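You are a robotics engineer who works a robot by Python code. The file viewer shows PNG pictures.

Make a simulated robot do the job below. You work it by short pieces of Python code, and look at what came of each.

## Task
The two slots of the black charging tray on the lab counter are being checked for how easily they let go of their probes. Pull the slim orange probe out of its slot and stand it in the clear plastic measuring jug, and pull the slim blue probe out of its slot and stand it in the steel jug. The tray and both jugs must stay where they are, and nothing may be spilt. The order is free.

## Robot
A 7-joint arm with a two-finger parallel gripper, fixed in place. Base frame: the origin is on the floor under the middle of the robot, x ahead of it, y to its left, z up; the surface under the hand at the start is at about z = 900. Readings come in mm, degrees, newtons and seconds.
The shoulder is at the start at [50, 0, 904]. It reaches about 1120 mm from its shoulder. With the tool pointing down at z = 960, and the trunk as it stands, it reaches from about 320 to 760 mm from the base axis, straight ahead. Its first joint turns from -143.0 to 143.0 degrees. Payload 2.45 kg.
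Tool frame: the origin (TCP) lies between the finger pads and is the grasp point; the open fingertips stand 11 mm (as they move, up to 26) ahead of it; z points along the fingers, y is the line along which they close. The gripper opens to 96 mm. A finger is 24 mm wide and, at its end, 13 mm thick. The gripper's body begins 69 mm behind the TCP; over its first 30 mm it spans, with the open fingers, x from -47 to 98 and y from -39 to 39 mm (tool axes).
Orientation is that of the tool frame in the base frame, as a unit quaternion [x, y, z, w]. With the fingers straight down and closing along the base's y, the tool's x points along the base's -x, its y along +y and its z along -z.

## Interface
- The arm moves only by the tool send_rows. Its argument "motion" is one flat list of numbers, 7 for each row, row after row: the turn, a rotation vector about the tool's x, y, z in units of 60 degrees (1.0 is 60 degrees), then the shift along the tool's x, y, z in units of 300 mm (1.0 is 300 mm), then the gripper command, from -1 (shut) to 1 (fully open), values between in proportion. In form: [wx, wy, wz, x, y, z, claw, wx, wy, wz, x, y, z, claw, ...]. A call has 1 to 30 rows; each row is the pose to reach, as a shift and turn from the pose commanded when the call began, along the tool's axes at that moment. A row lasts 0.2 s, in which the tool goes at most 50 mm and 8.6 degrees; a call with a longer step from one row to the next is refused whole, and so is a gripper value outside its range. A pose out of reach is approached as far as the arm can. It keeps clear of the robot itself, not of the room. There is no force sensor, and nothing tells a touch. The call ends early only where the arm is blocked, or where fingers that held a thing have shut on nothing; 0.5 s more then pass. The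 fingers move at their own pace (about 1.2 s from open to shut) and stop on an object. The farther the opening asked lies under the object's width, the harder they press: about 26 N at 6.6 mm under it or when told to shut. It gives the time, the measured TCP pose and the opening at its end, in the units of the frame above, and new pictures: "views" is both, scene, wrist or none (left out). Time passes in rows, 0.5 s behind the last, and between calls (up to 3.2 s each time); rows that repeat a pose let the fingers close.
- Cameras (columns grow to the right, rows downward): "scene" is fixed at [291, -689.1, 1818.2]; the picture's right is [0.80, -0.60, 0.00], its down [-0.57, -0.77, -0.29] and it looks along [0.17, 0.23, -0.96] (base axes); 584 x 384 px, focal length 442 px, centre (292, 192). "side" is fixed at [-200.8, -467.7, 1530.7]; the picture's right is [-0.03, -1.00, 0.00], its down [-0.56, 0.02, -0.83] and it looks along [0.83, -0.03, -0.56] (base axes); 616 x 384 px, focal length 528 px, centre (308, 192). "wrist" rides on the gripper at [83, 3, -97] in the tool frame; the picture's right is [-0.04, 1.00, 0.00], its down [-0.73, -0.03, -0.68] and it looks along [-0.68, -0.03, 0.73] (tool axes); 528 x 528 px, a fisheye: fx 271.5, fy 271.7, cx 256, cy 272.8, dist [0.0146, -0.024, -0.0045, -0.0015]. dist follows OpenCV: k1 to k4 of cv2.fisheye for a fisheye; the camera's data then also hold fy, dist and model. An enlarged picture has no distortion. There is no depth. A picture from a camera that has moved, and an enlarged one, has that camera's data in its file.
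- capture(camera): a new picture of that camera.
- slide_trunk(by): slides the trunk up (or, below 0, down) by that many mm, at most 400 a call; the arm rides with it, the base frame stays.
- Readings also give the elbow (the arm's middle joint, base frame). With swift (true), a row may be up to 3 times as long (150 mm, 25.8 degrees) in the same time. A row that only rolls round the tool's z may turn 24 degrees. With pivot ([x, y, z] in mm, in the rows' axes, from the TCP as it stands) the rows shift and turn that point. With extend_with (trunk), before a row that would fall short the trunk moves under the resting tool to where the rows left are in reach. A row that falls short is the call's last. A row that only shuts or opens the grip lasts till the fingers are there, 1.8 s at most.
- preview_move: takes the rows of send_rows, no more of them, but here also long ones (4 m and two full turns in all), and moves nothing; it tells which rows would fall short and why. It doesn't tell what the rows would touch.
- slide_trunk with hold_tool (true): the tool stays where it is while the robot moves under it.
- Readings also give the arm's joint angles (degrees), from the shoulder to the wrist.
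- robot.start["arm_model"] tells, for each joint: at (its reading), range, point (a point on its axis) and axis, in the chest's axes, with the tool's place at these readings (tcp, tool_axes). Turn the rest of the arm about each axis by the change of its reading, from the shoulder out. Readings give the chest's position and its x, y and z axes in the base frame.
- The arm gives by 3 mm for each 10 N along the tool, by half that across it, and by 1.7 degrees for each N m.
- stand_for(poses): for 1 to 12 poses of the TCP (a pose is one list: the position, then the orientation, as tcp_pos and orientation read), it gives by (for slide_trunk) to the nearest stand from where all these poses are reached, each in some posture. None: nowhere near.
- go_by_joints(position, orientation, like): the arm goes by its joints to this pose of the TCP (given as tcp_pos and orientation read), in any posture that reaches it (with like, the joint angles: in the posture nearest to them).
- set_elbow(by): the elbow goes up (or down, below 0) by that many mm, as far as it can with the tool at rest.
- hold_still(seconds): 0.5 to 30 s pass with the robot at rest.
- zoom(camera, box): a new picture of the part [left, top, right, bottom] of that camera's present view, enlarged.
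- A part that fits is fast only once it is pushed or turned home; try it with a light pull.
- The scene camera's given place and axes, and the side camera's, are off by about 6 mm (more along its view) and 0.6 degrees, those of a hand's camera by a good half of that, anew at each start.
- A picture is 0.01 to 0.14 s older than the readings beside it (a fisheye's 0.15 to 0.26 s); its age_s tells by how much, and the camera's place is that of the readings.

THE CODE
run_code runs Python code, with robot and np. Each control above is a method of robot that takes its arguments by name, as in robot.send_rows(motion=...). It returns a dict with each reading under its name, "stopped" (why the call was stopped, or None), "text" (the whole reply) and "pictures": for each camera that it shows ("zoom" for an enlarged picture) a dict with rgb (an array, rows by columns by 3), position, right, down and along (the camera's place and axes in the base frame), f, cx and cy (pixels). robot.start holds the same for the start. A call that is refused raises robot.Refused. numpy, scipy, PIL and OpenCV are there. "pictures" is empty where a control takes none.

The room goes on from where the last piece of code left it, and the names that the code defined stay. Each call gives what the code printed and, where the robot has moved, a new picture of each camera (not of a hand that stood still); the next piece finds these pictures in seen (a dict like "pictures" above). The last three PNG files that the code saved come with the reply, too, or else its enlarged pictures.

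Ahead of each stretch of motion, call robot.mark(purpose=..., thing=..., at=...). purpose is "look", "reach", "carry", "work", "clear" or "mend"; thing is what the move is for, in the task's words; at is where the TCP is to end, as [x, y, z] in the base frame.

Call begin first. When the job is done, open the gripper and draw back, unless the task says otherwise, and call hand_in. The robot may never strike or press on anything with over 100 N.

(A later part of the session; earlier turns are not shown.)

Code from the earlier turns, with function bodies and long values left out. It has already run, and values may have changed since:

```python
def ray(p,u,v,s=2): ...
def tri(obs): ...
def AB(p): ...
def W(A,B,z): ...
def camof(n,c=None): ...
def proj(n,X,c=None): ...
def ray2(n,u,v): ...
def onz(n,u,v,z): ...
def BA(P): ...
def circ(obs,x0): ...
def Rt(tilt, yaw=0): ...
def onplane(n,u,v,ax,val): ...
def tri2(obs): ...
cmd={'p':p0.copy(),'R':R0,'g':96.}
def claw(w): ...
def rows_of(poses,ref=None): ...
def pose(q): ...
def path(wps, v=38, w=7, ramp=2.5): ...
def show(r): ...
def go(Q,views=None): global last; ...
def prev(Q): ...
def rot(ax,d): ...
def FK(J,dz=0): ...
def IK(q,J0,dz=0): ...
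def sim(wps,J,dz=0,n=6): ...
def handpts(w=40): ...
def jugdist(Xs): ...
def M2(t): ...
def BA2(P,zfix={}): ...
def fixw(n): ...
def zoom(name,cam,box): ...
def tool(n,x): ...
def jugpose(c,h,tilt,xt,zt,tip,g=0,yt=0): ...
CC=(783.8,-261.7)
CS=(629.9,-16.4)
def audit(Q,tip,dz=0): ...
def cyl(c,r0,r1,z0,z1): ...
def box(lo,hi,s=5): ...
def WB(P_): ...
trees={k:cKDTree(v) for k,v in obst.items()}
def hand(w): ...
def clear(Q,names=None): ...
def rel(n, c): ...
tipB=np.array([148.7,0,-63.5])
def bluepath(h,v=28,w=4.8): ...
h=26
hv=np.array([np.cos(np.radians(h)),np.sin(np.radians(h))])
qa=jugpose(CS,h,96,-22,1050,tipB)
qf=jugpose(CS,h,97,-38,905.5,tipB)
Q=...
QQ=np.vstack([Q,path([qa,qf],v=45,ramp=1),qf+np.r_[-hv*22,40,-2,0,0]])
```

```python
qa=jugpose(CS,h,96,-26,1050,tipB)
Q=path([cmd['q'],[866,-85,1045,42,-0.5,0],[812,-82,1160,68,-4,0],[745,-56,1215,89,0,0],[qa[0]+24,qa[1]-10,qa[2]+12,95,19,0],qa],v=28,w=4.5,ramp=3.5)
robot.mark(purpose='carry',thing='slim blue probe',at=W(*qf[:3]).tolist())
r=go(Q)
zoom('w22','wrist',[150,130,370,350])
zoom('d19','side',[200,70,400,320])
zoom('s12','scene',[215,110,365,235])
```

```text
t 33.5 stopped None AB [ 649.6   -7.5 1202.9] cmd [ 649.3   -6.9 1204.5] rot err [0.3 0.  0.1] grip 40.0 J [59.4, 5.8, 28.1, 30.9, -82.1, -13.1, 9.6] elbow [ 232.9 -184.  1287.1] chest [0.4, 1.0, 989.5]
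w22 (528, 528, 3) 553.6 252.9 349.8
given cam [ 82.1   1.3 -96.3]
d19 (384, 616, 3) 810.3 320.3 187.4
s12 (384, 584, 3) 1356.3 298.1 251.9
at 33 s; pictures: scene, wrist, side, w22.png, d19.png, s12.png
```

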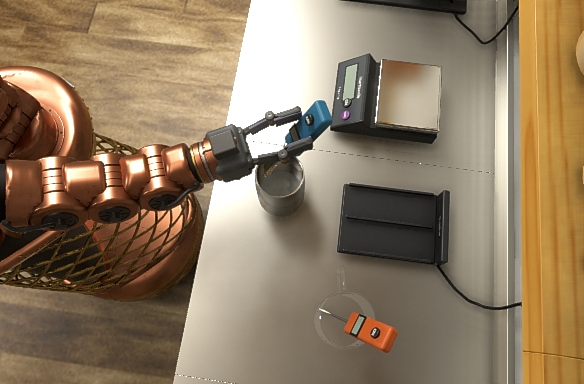

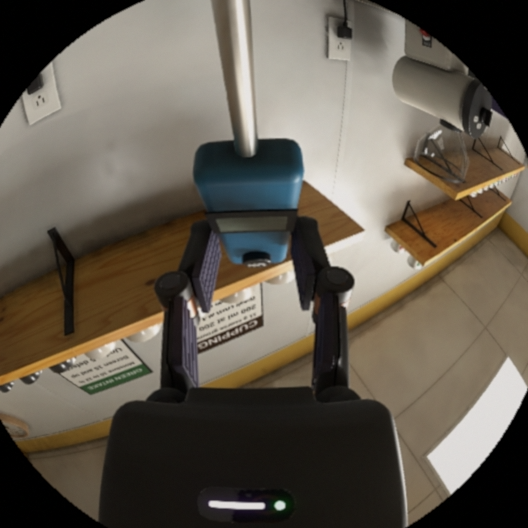

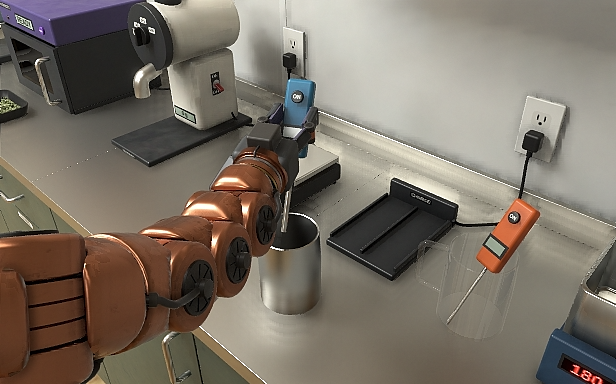

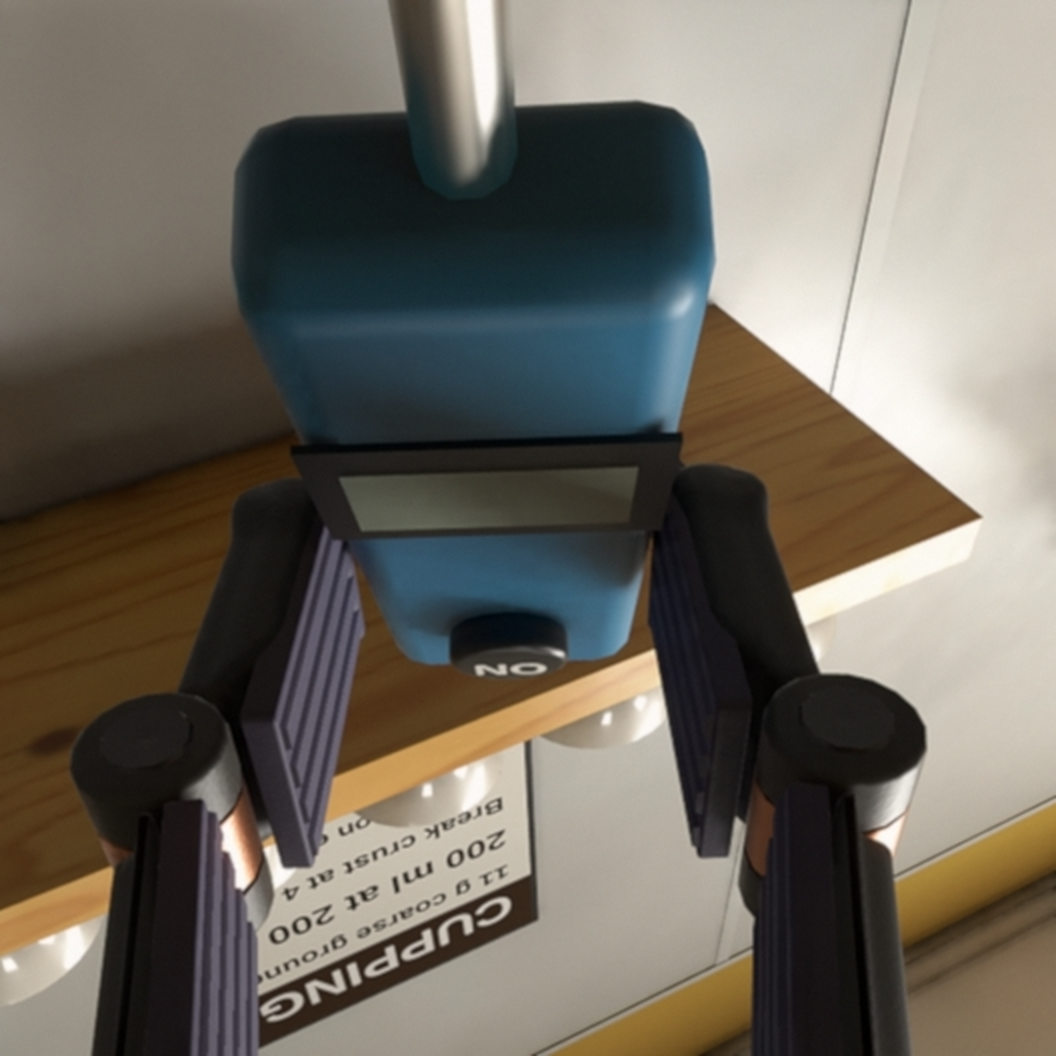

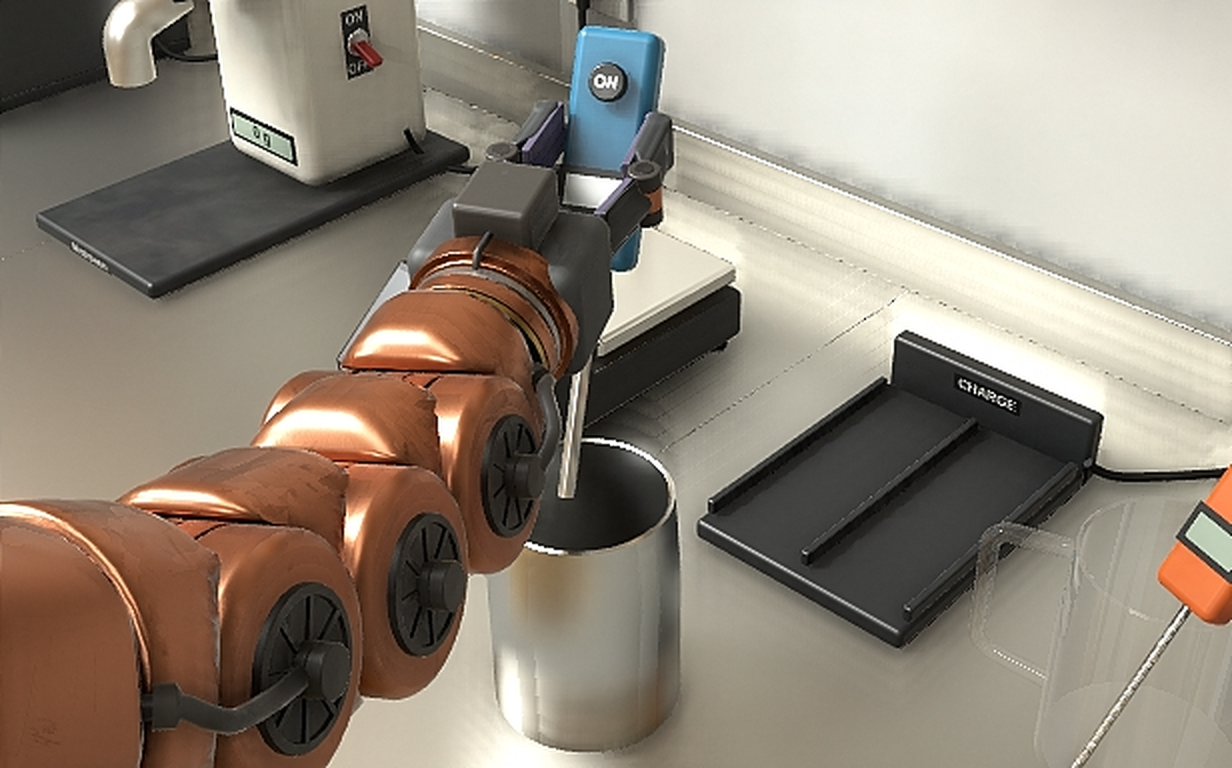

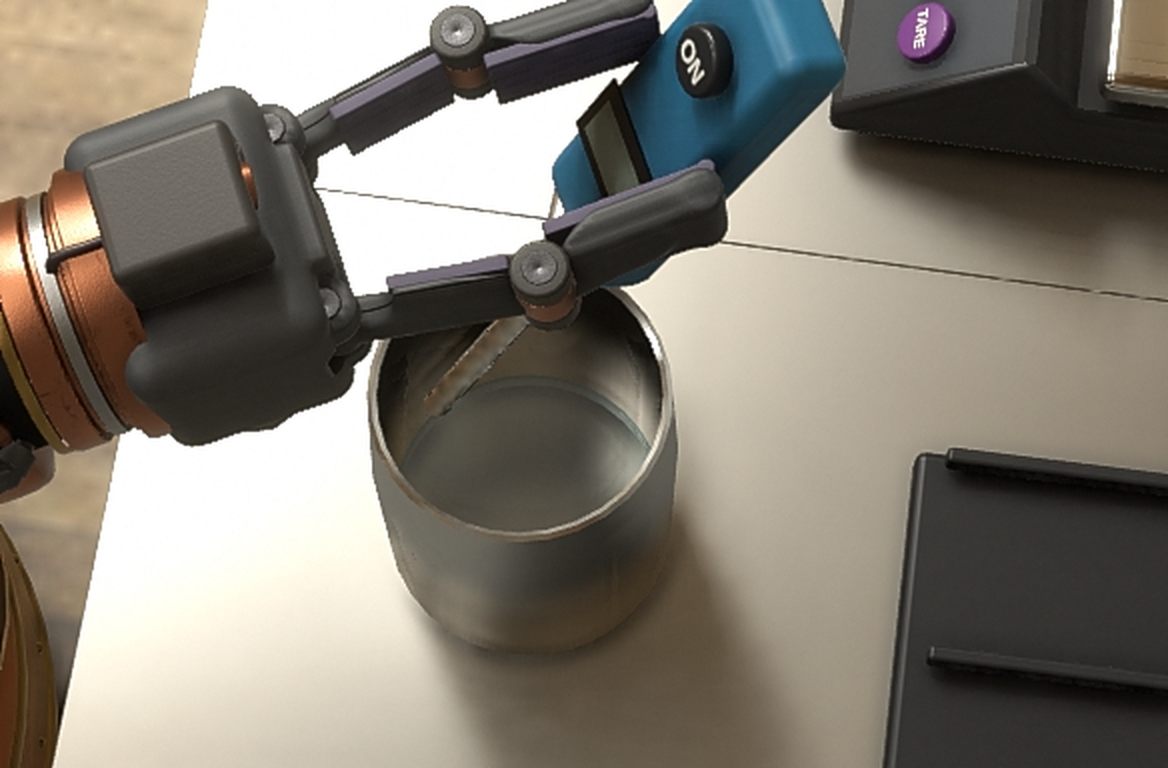

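```python
x,e=tri2([('d19',566,495),('s12',432,408)]);print('tip',AB(x),e,'expected',AB(cmd['p']+cmd['R'].apply(tipB)),cmd['R'].inv().apply(x-cmd['p']))
for o in ([('d19',607,81),('s12',692,63)],[('d19',643,168),('s12',539,267)],[('d19',502,150),('s12',457,29)]):
    x3,e=tri2(o);print(AB(x3),e,cmd['R'].inv().apply(x3-cmd['p']))
# outer radius profile of the steel jug from its side silhouette
c3=W(*CS,0)
for u,v in [(415,215),(803,205),(416,370),(812,360),(424,510),(811,500),(434,610),(806,605)]:
    o,d=ray2('d4',u,v);t=((c3-o)[:2]@d[:2])/(d[:2]@d[:2]);q=o+t*d;print(round(q[2]),round(np.hypot(*(q-c3)[:2]),1),end=' | ')
print(np.hypot(*(onz('d4',620,722,899)-c3)[:2]))
for q in [(487,180),(921,230),(410,570),(822,650)]:
    o,d=ray2('d3',*q);c4=W(*CC,0);t=((c4-o)[:2]@d[:2])/(d[:2]@d[:2]);q=o+t*d;print(round(q[2]),round(np.hypot(*(q-c4)[:2]),1),end=' | ')
```

```text
tip [ 605.8  -31.1 1049.3] [0.1, 0.1] expected [ 606.5  -27.8 1050. ] [149.2  -2.6 -65.7]
[ 674.1    3.4 1230. ] [0.3, 0.3] [-22.5  -1.6  29.3]
[ 643.9  -47.1 1214.4] [0.1, 0.1] [-12.2 -33.7 -21.3]
[ 615.4   12.  1214.1] [0.8, 0.8] [-11.9  31.9 -21. ]
1026 46.8 | 1025 47.9 | 977 49.5 | 975 50.5 | 929 50.2 | 927 50.7 | 893 49.6 | 889 49.6 | 51.649304125686115
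1023 48.4 | 1039 47.8 | 888 49.4 | 903 52.7 |
at 33 s; pictures: none, as the robot has not moved
```

```python
tipB=np.array([149.2,-2.2,-65.7])
qf=jugpose(CS,h,96.7,-39,904.8,tipB,yt=-0.5)
qm=jugpose(CS,h,96.3,-33,985,tipB,yt=-0.5)
Q=path([cmd['q'],qm,qf],v=20,ramp=3.5);clear(np.vstack([cmd['q'],Q]),['steel'])
t=robot.preview_move(motion=rows_of([pose(q) for q in Q]))['text'];print(t,qf)
if 'every row' in t:
    r=go(Q)
    zoom('d20','side',[235,160,355,322])
    zoom('s13','scene',[225,130,335,222])
    zoom('w23','wrist',[100,60,420,380])
```

```text
{('cam', 'steel'): (12.4, 6.66), ('palm', 'steel'): (8.5, 11), ('wrist', 'steel'): (54.6, 10.66), ('fing', 'steel'): (11.3, 11)}
every row is in reach [ 637.1  -11.  1060.6   96.7   26.     0. ]
t 35.8 stopped None AB [ 638.   -11.  1061.7] cmd [ 637.1  -11.  1060.6] rot err [0.3 0.4 0.1] grip 40.0 J [66.5, 12.4, 26.9, 33.3, -83.2, -18.9, -8.1] elbow [ 272.6 -217.6 1190.1] chest [-1.5, 1.1, 987.5]
d20 (384, 616, 3) 1250.4 338.8 75.9
s13 (384, 584, 3) 1842.8 342.1 258.8
w23 (528, 528, 3) 284.8 253.8 372.9
given cam [ 83.5   1.4 -96.6]
at 36 s; pictures: scene, wrist, side, d20.png, s13.png, w23.png
```

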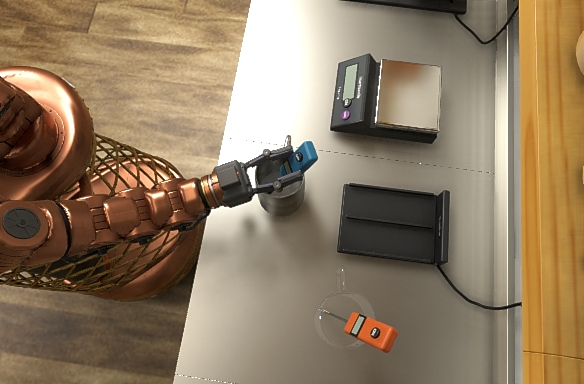

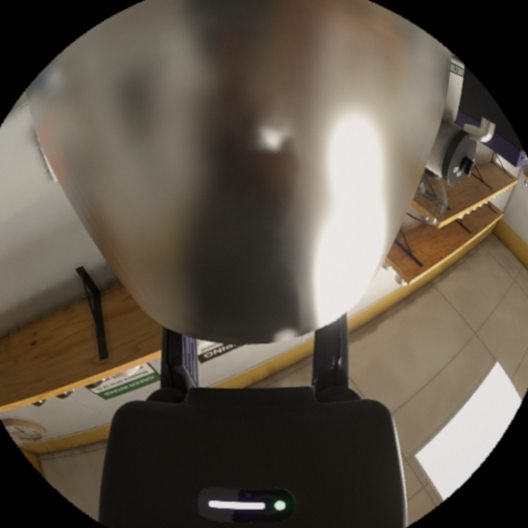

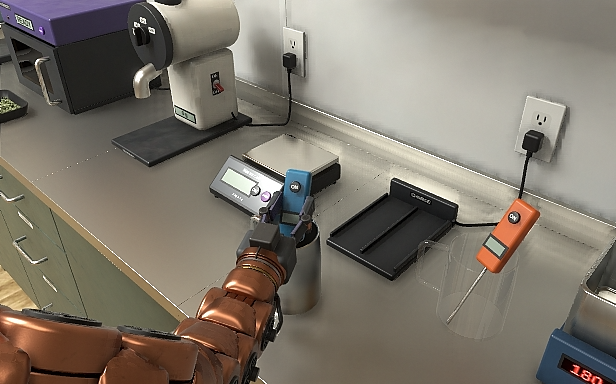

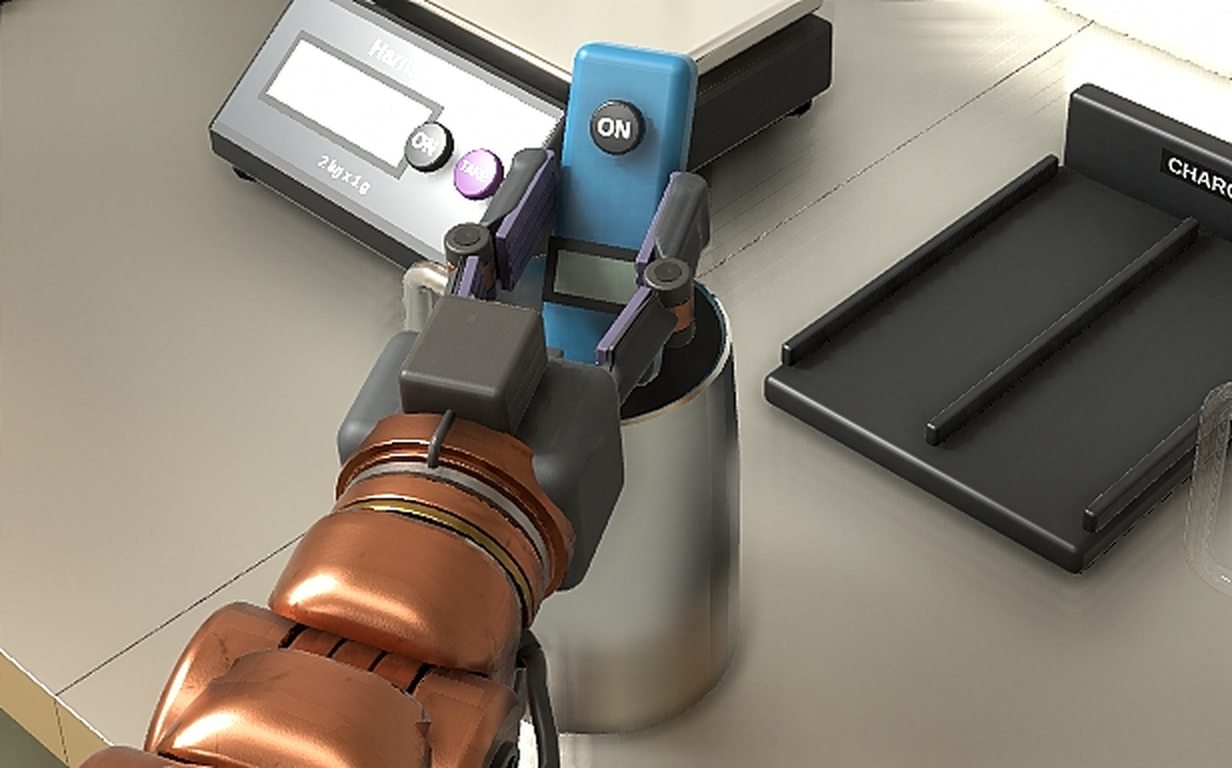

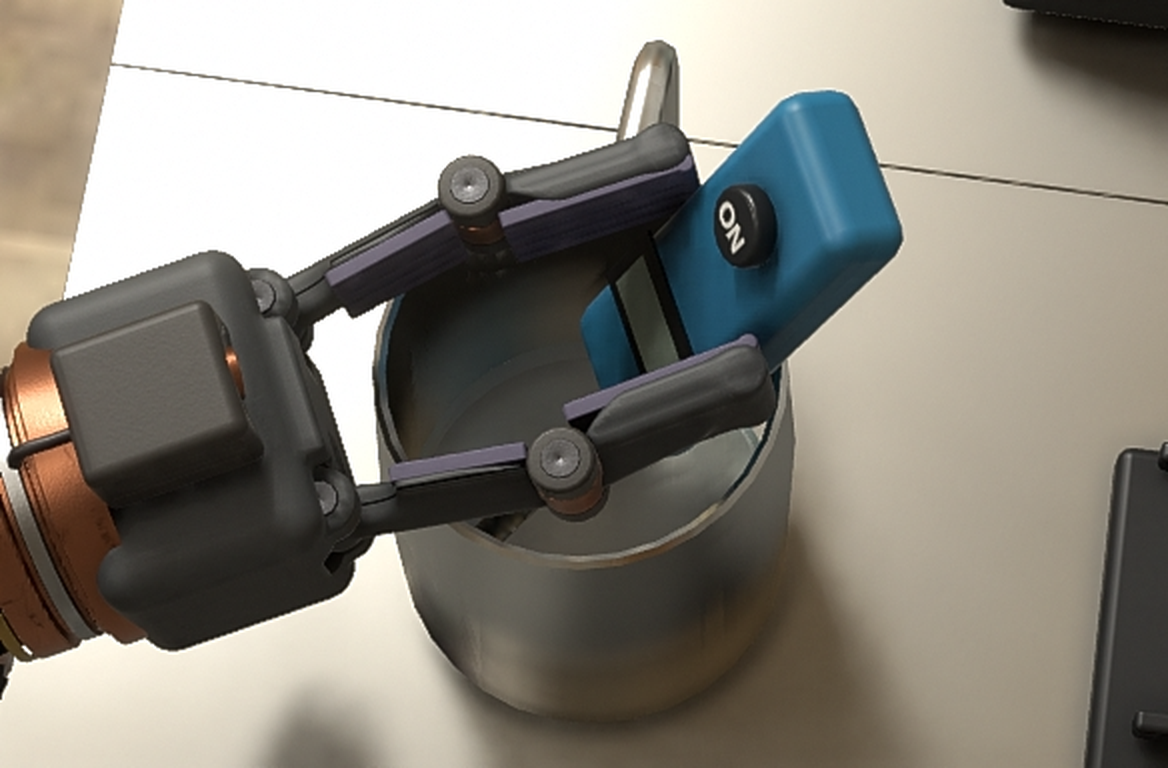

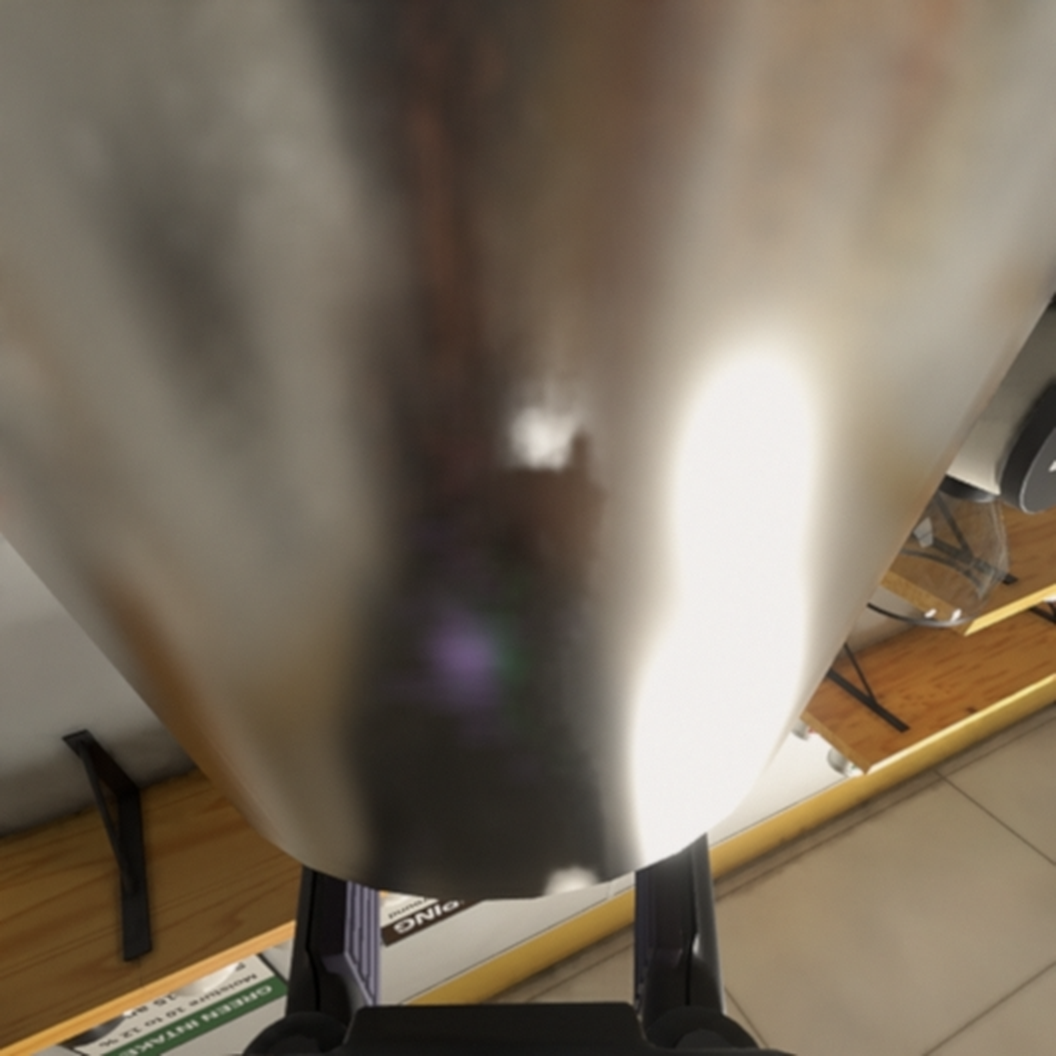

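```python
x3,e=tri2([('d20',615,128),('s13',732,229)]);onT=cmd['R'].inv().apply(x3-cmd['p']);print(AB(x3),e,onT)
tipw=x3+cmd['R'].apply(np.array([149.2,-2.6,-65.7])-[-22.5,-1.6,29.3]);print('tip',AB(tipw),np.hypot(*(tipw-c3)[:2]))
qo=qf.copy();qo[5]=54
qr1=qo+np.r_[-hv*24,30,-1,0,0];qr2=qo+np.r_[-hv*62+[12,-22],115,-8,2,42]
QR=path([qo,qr1,qr2],v=28,w=5,ramp=2.5);prev(QR);clear(np.vstack([qo,QR]),['steel']);audit(QR,np.array([0,0,25]))
if tipw[2]<907:
    robot.mark(purpose='clear',thing='slim blue probe',at=W(*qr2[:3]).tolist())
    r=go(np.array([qo]))
    zoom('d21','side',[235,160,355,322])
    zoom('s14','scene',[225,130,335,222])
```

```text
[ 661.6   -0.4 1086.2] [0.2, 0.2] [-22.2  -1.2  29.5]
tip [595.3 -33.8 904.6] 38.763798150418495
every row is in reach
{('fing', 'steel'): (11.7, 0), ('palm', 'steel'): (8.5, 0), ('cam', 'steel'): (16.2, 0), ('wrist', 'steel'): (54.6, 0)}
[ 634.   -12.1 1064.2   96.6   26. ] tip [ 656.3   -1.2 1067.1] cam [553.8 -47.9 953.3] wrist [ 445.1 -104.3 1039.7] [ 67.3  12.3  26.7  33.4 -83.7 -19.1  -8.2] 0.0
[ 625.1  -15.8 1075.    96.3   26. ] tip [ 647.4   -4.9 1077.7] cam [544.3 -51.8 964.6] wrist [ 436.1 -108.  1051.7] [ 69.2  11.6  26.7  33.9 -84.2 -18.5  -7.6] 0.0
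[ 613.8  -23.2 1094.9   95.5   26. ] tip [ 636.1  -12.3 1097.3] cam [531.6 -59.9 985.7] wrist [ 424.5 -115.5 1074.6] [ 71.7  10.3  26.6  34.3 -85.1 -17.4  -4.9] 0.0
[ 605.5  -31.8 1115.8   94.3   26.2] tip [ 627.8  -20.8 1117.7] cam [ 521.3  -69.9 1008.7] wrist [ 416.2 -125.1 1100.1] [ 73.4   8.9  26.2  34.3 -86.7 -16.3   0.2] 0.0
[ 598.7  -41.2 1137.    92.6   26.7] tip [ 621.1  -30.  1138.1] cam [ 512.2  -81.5 1032.6] wrist [ 409.9 -136.3 1127.5] [ 74.7   7.4  25.   33.8 -89.  -15.6   7.9] 0.0
[ 594.5  -51.5 1158.4   90.5   27.4] tip [ 616.7  -40.  1158.7] cam [ 505.2  -94.4 1057.5] wrist [ 406.6 -148.8 1156.5] [ 75.6   6.1  22.5  33.  -91.7 -15.5  17.8] 0.0
[ 593.5  -58.  1171.3   89.2   27.8] tip [ 615.6  -46.3 1171. ] cam [ 502.4 -102.7 1072.8] wrist [ 406.4 -156.8 1174.4] [ 76.    5.5  20.5  32.4 -93.3 -15.8  24.4] 0.0
[ 593.4  -60.2 1175.6   88.7   28. ] tip [ 615.5  -48.4 1175.1] cam [ 501.7 -105.5 1077.9] wrist [ 406.6 -159.5 1180.4] [ 76.1   5.3  19.8  32.1 -93.8 -15.9  26.6] 0.0
t 36.6 stopped None AB [ 638.3  -10.5 1059.4] cmd [ 637.1  -11.  1060.6] rot err [ 0.   0.  -0.1] grip 54.0 J [66.5, 12.5, 26.8, 33.2, -83.3, -19.2, -8.5] elbow [ 271.1 -218.  1187.1] chest [-1.4, 0.9, 987.4]
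d21 (384, 616, 3) 1250.4 338.8 75.9
s14 (384, 584, 3) 1842.8 342.1 258.8
at 37 s; pictures: scene, wrist, side, d21.png, s14.png
```

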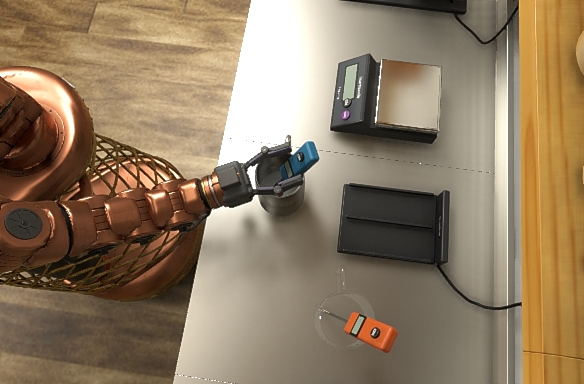

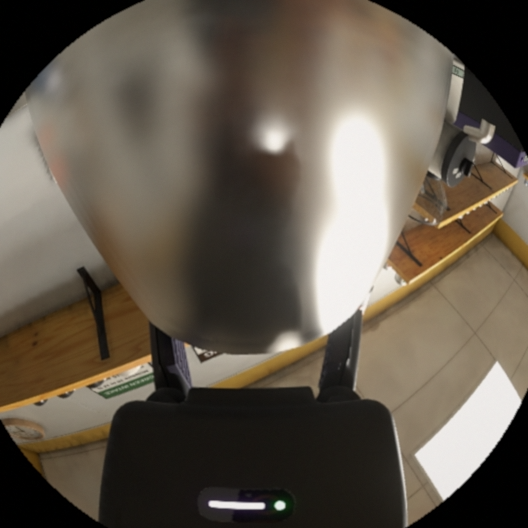

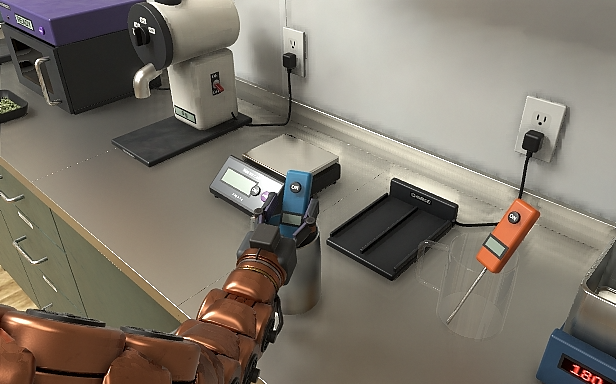

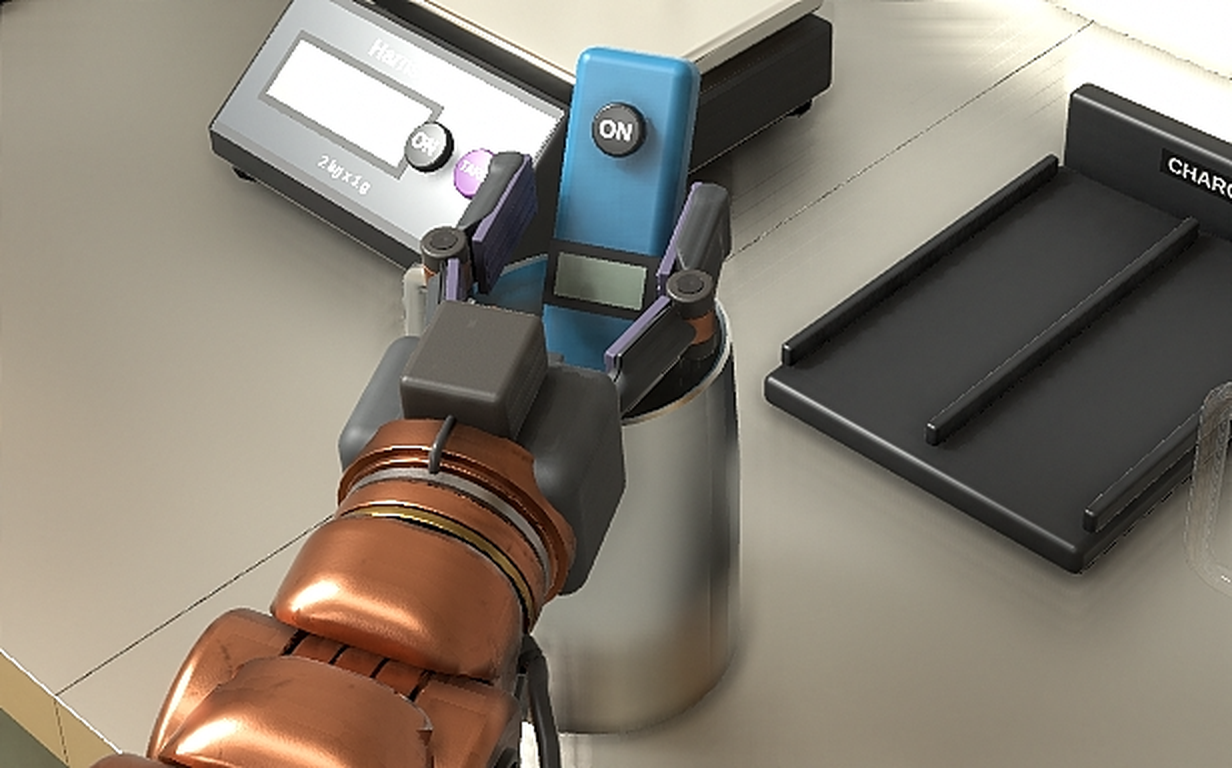

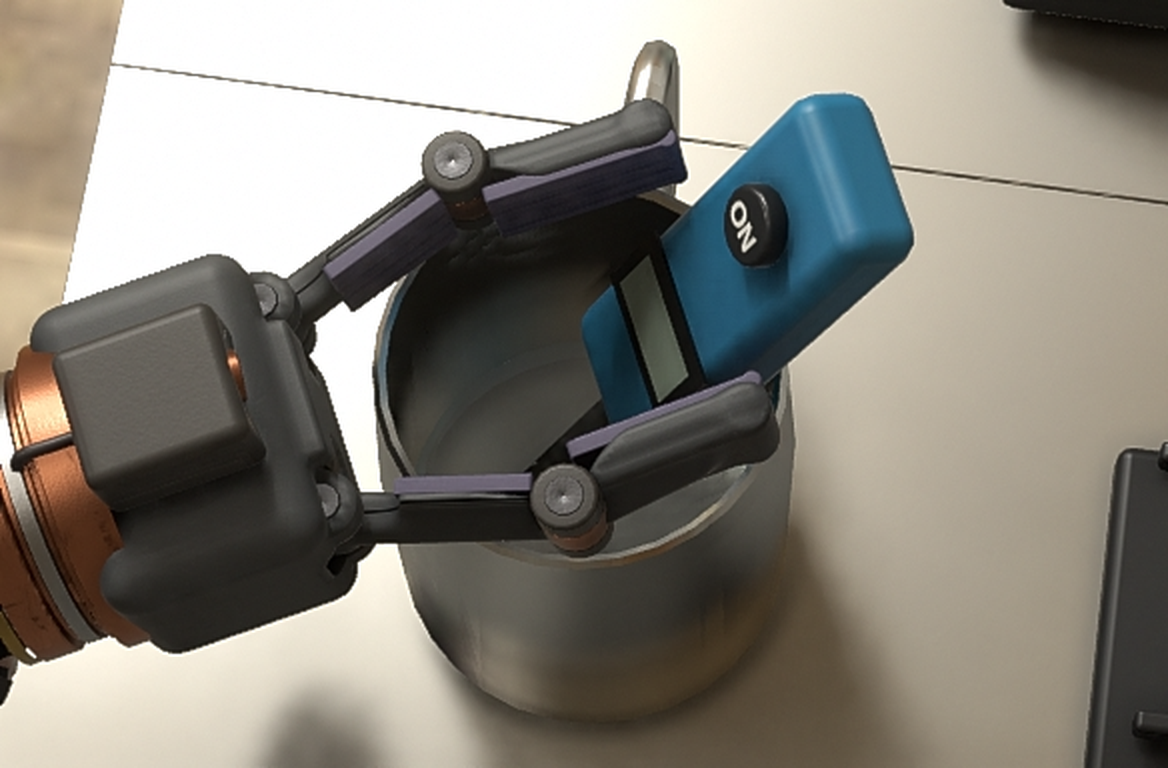

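```python
qr2=np.array([588,-75,1205,86,29,96])
QR=path([qo,qr1,qr2],v=30,w=5,ramp=2.5);QR[:,5]=96;QR[0,5]=54
t=robot.preview_move(motion=rows_of([pose(q) for q in QR]))['text'];print(t)
clear(np.vstack([qo,QR]),['steel'])
if 'every row' in t:
    robot.mark(purpose='clear',thing='slim blue probe',at=W(*qr2[:3]).tolist())
    r=go(QR)
    zoom('s15','scene',[230,125,470,365])
    zoom('d22','side',[240,150,560,350])
```

```text
every row is in reach
{('fing', 'steel'): (11.7, 0), ('palm', 'steel'): (8.5, 0), ('cam', 'steel'): (16.2, 0), ('wrist', 'steel'): (54.6, 0)}
t 38.9 stopped None AB [ 588.7  -76.9 1205.3] cmd [ 588.  -75. 1205.] rot err [-0.   0.2 -0.2] grip 96.2 J [78.0, 4.4, 15.2, 30.5, -97.6, -17.3, 40.6] elbow [ 181.3 -180.3 1356.8] chest [-0.0, -1.0, 988.4]
s15 (384, 584, 3) 706.4 199.2 107.2
d22 (384, 616, 3) 1012.8 131.4 80.6
at 39 s; pictures: scene, wrist, side, s15.png, d22.png
```

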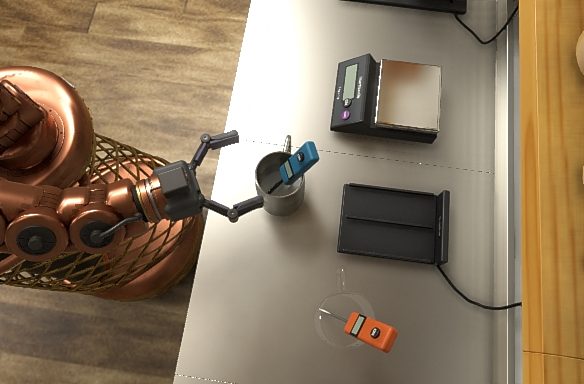

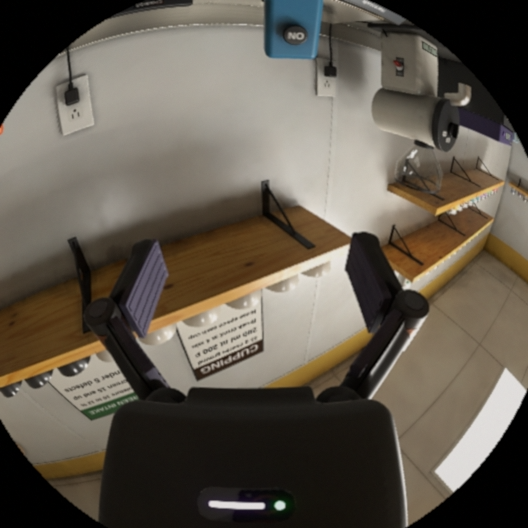

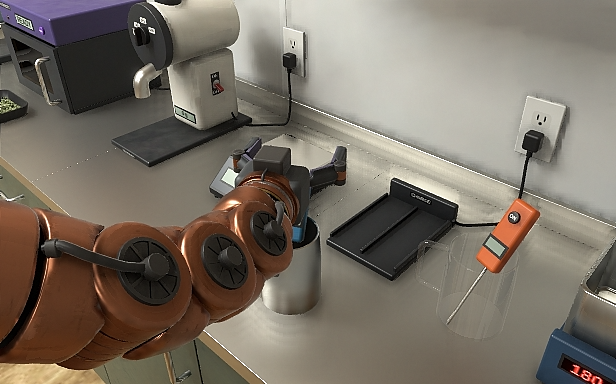

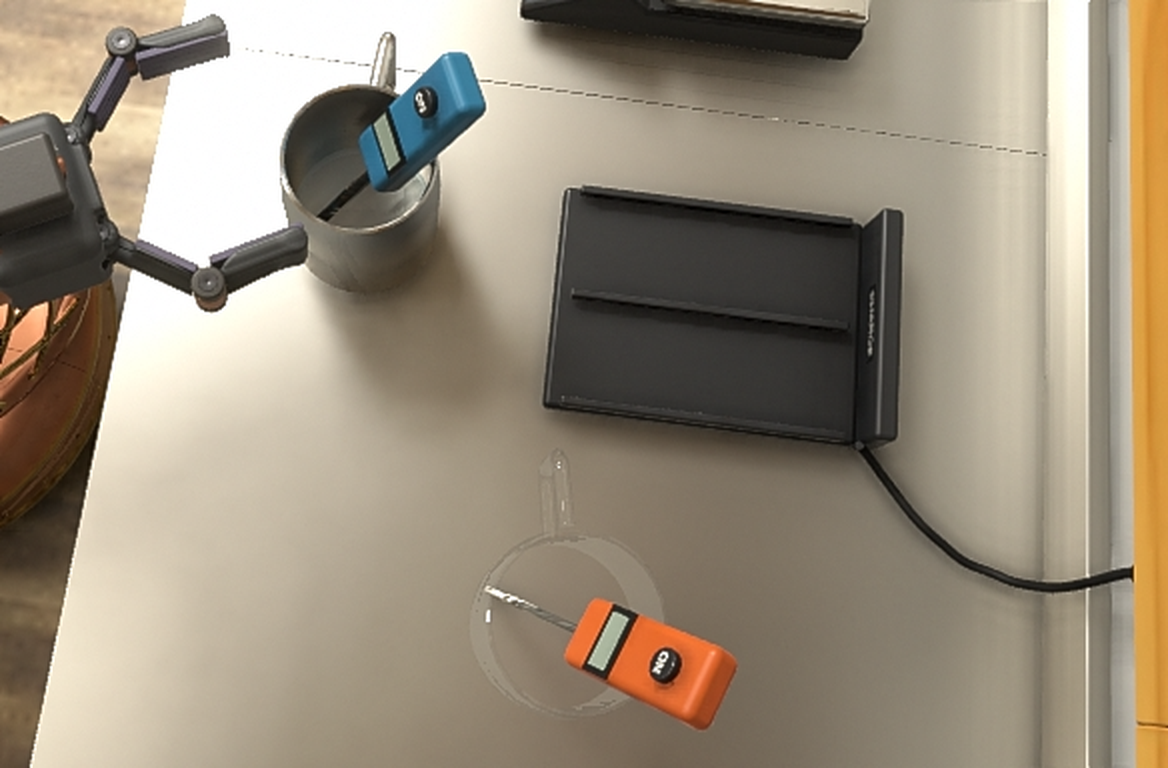

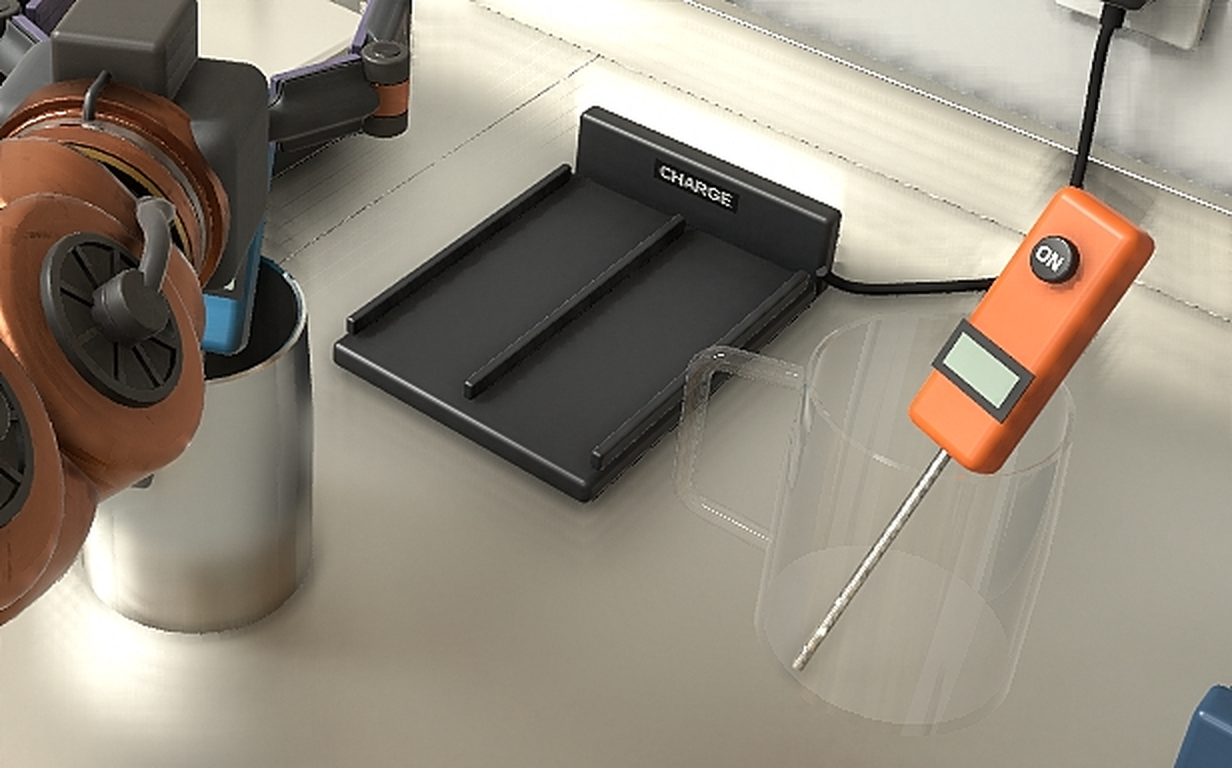

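Request:
hand_in()

```text
Handed in.
```

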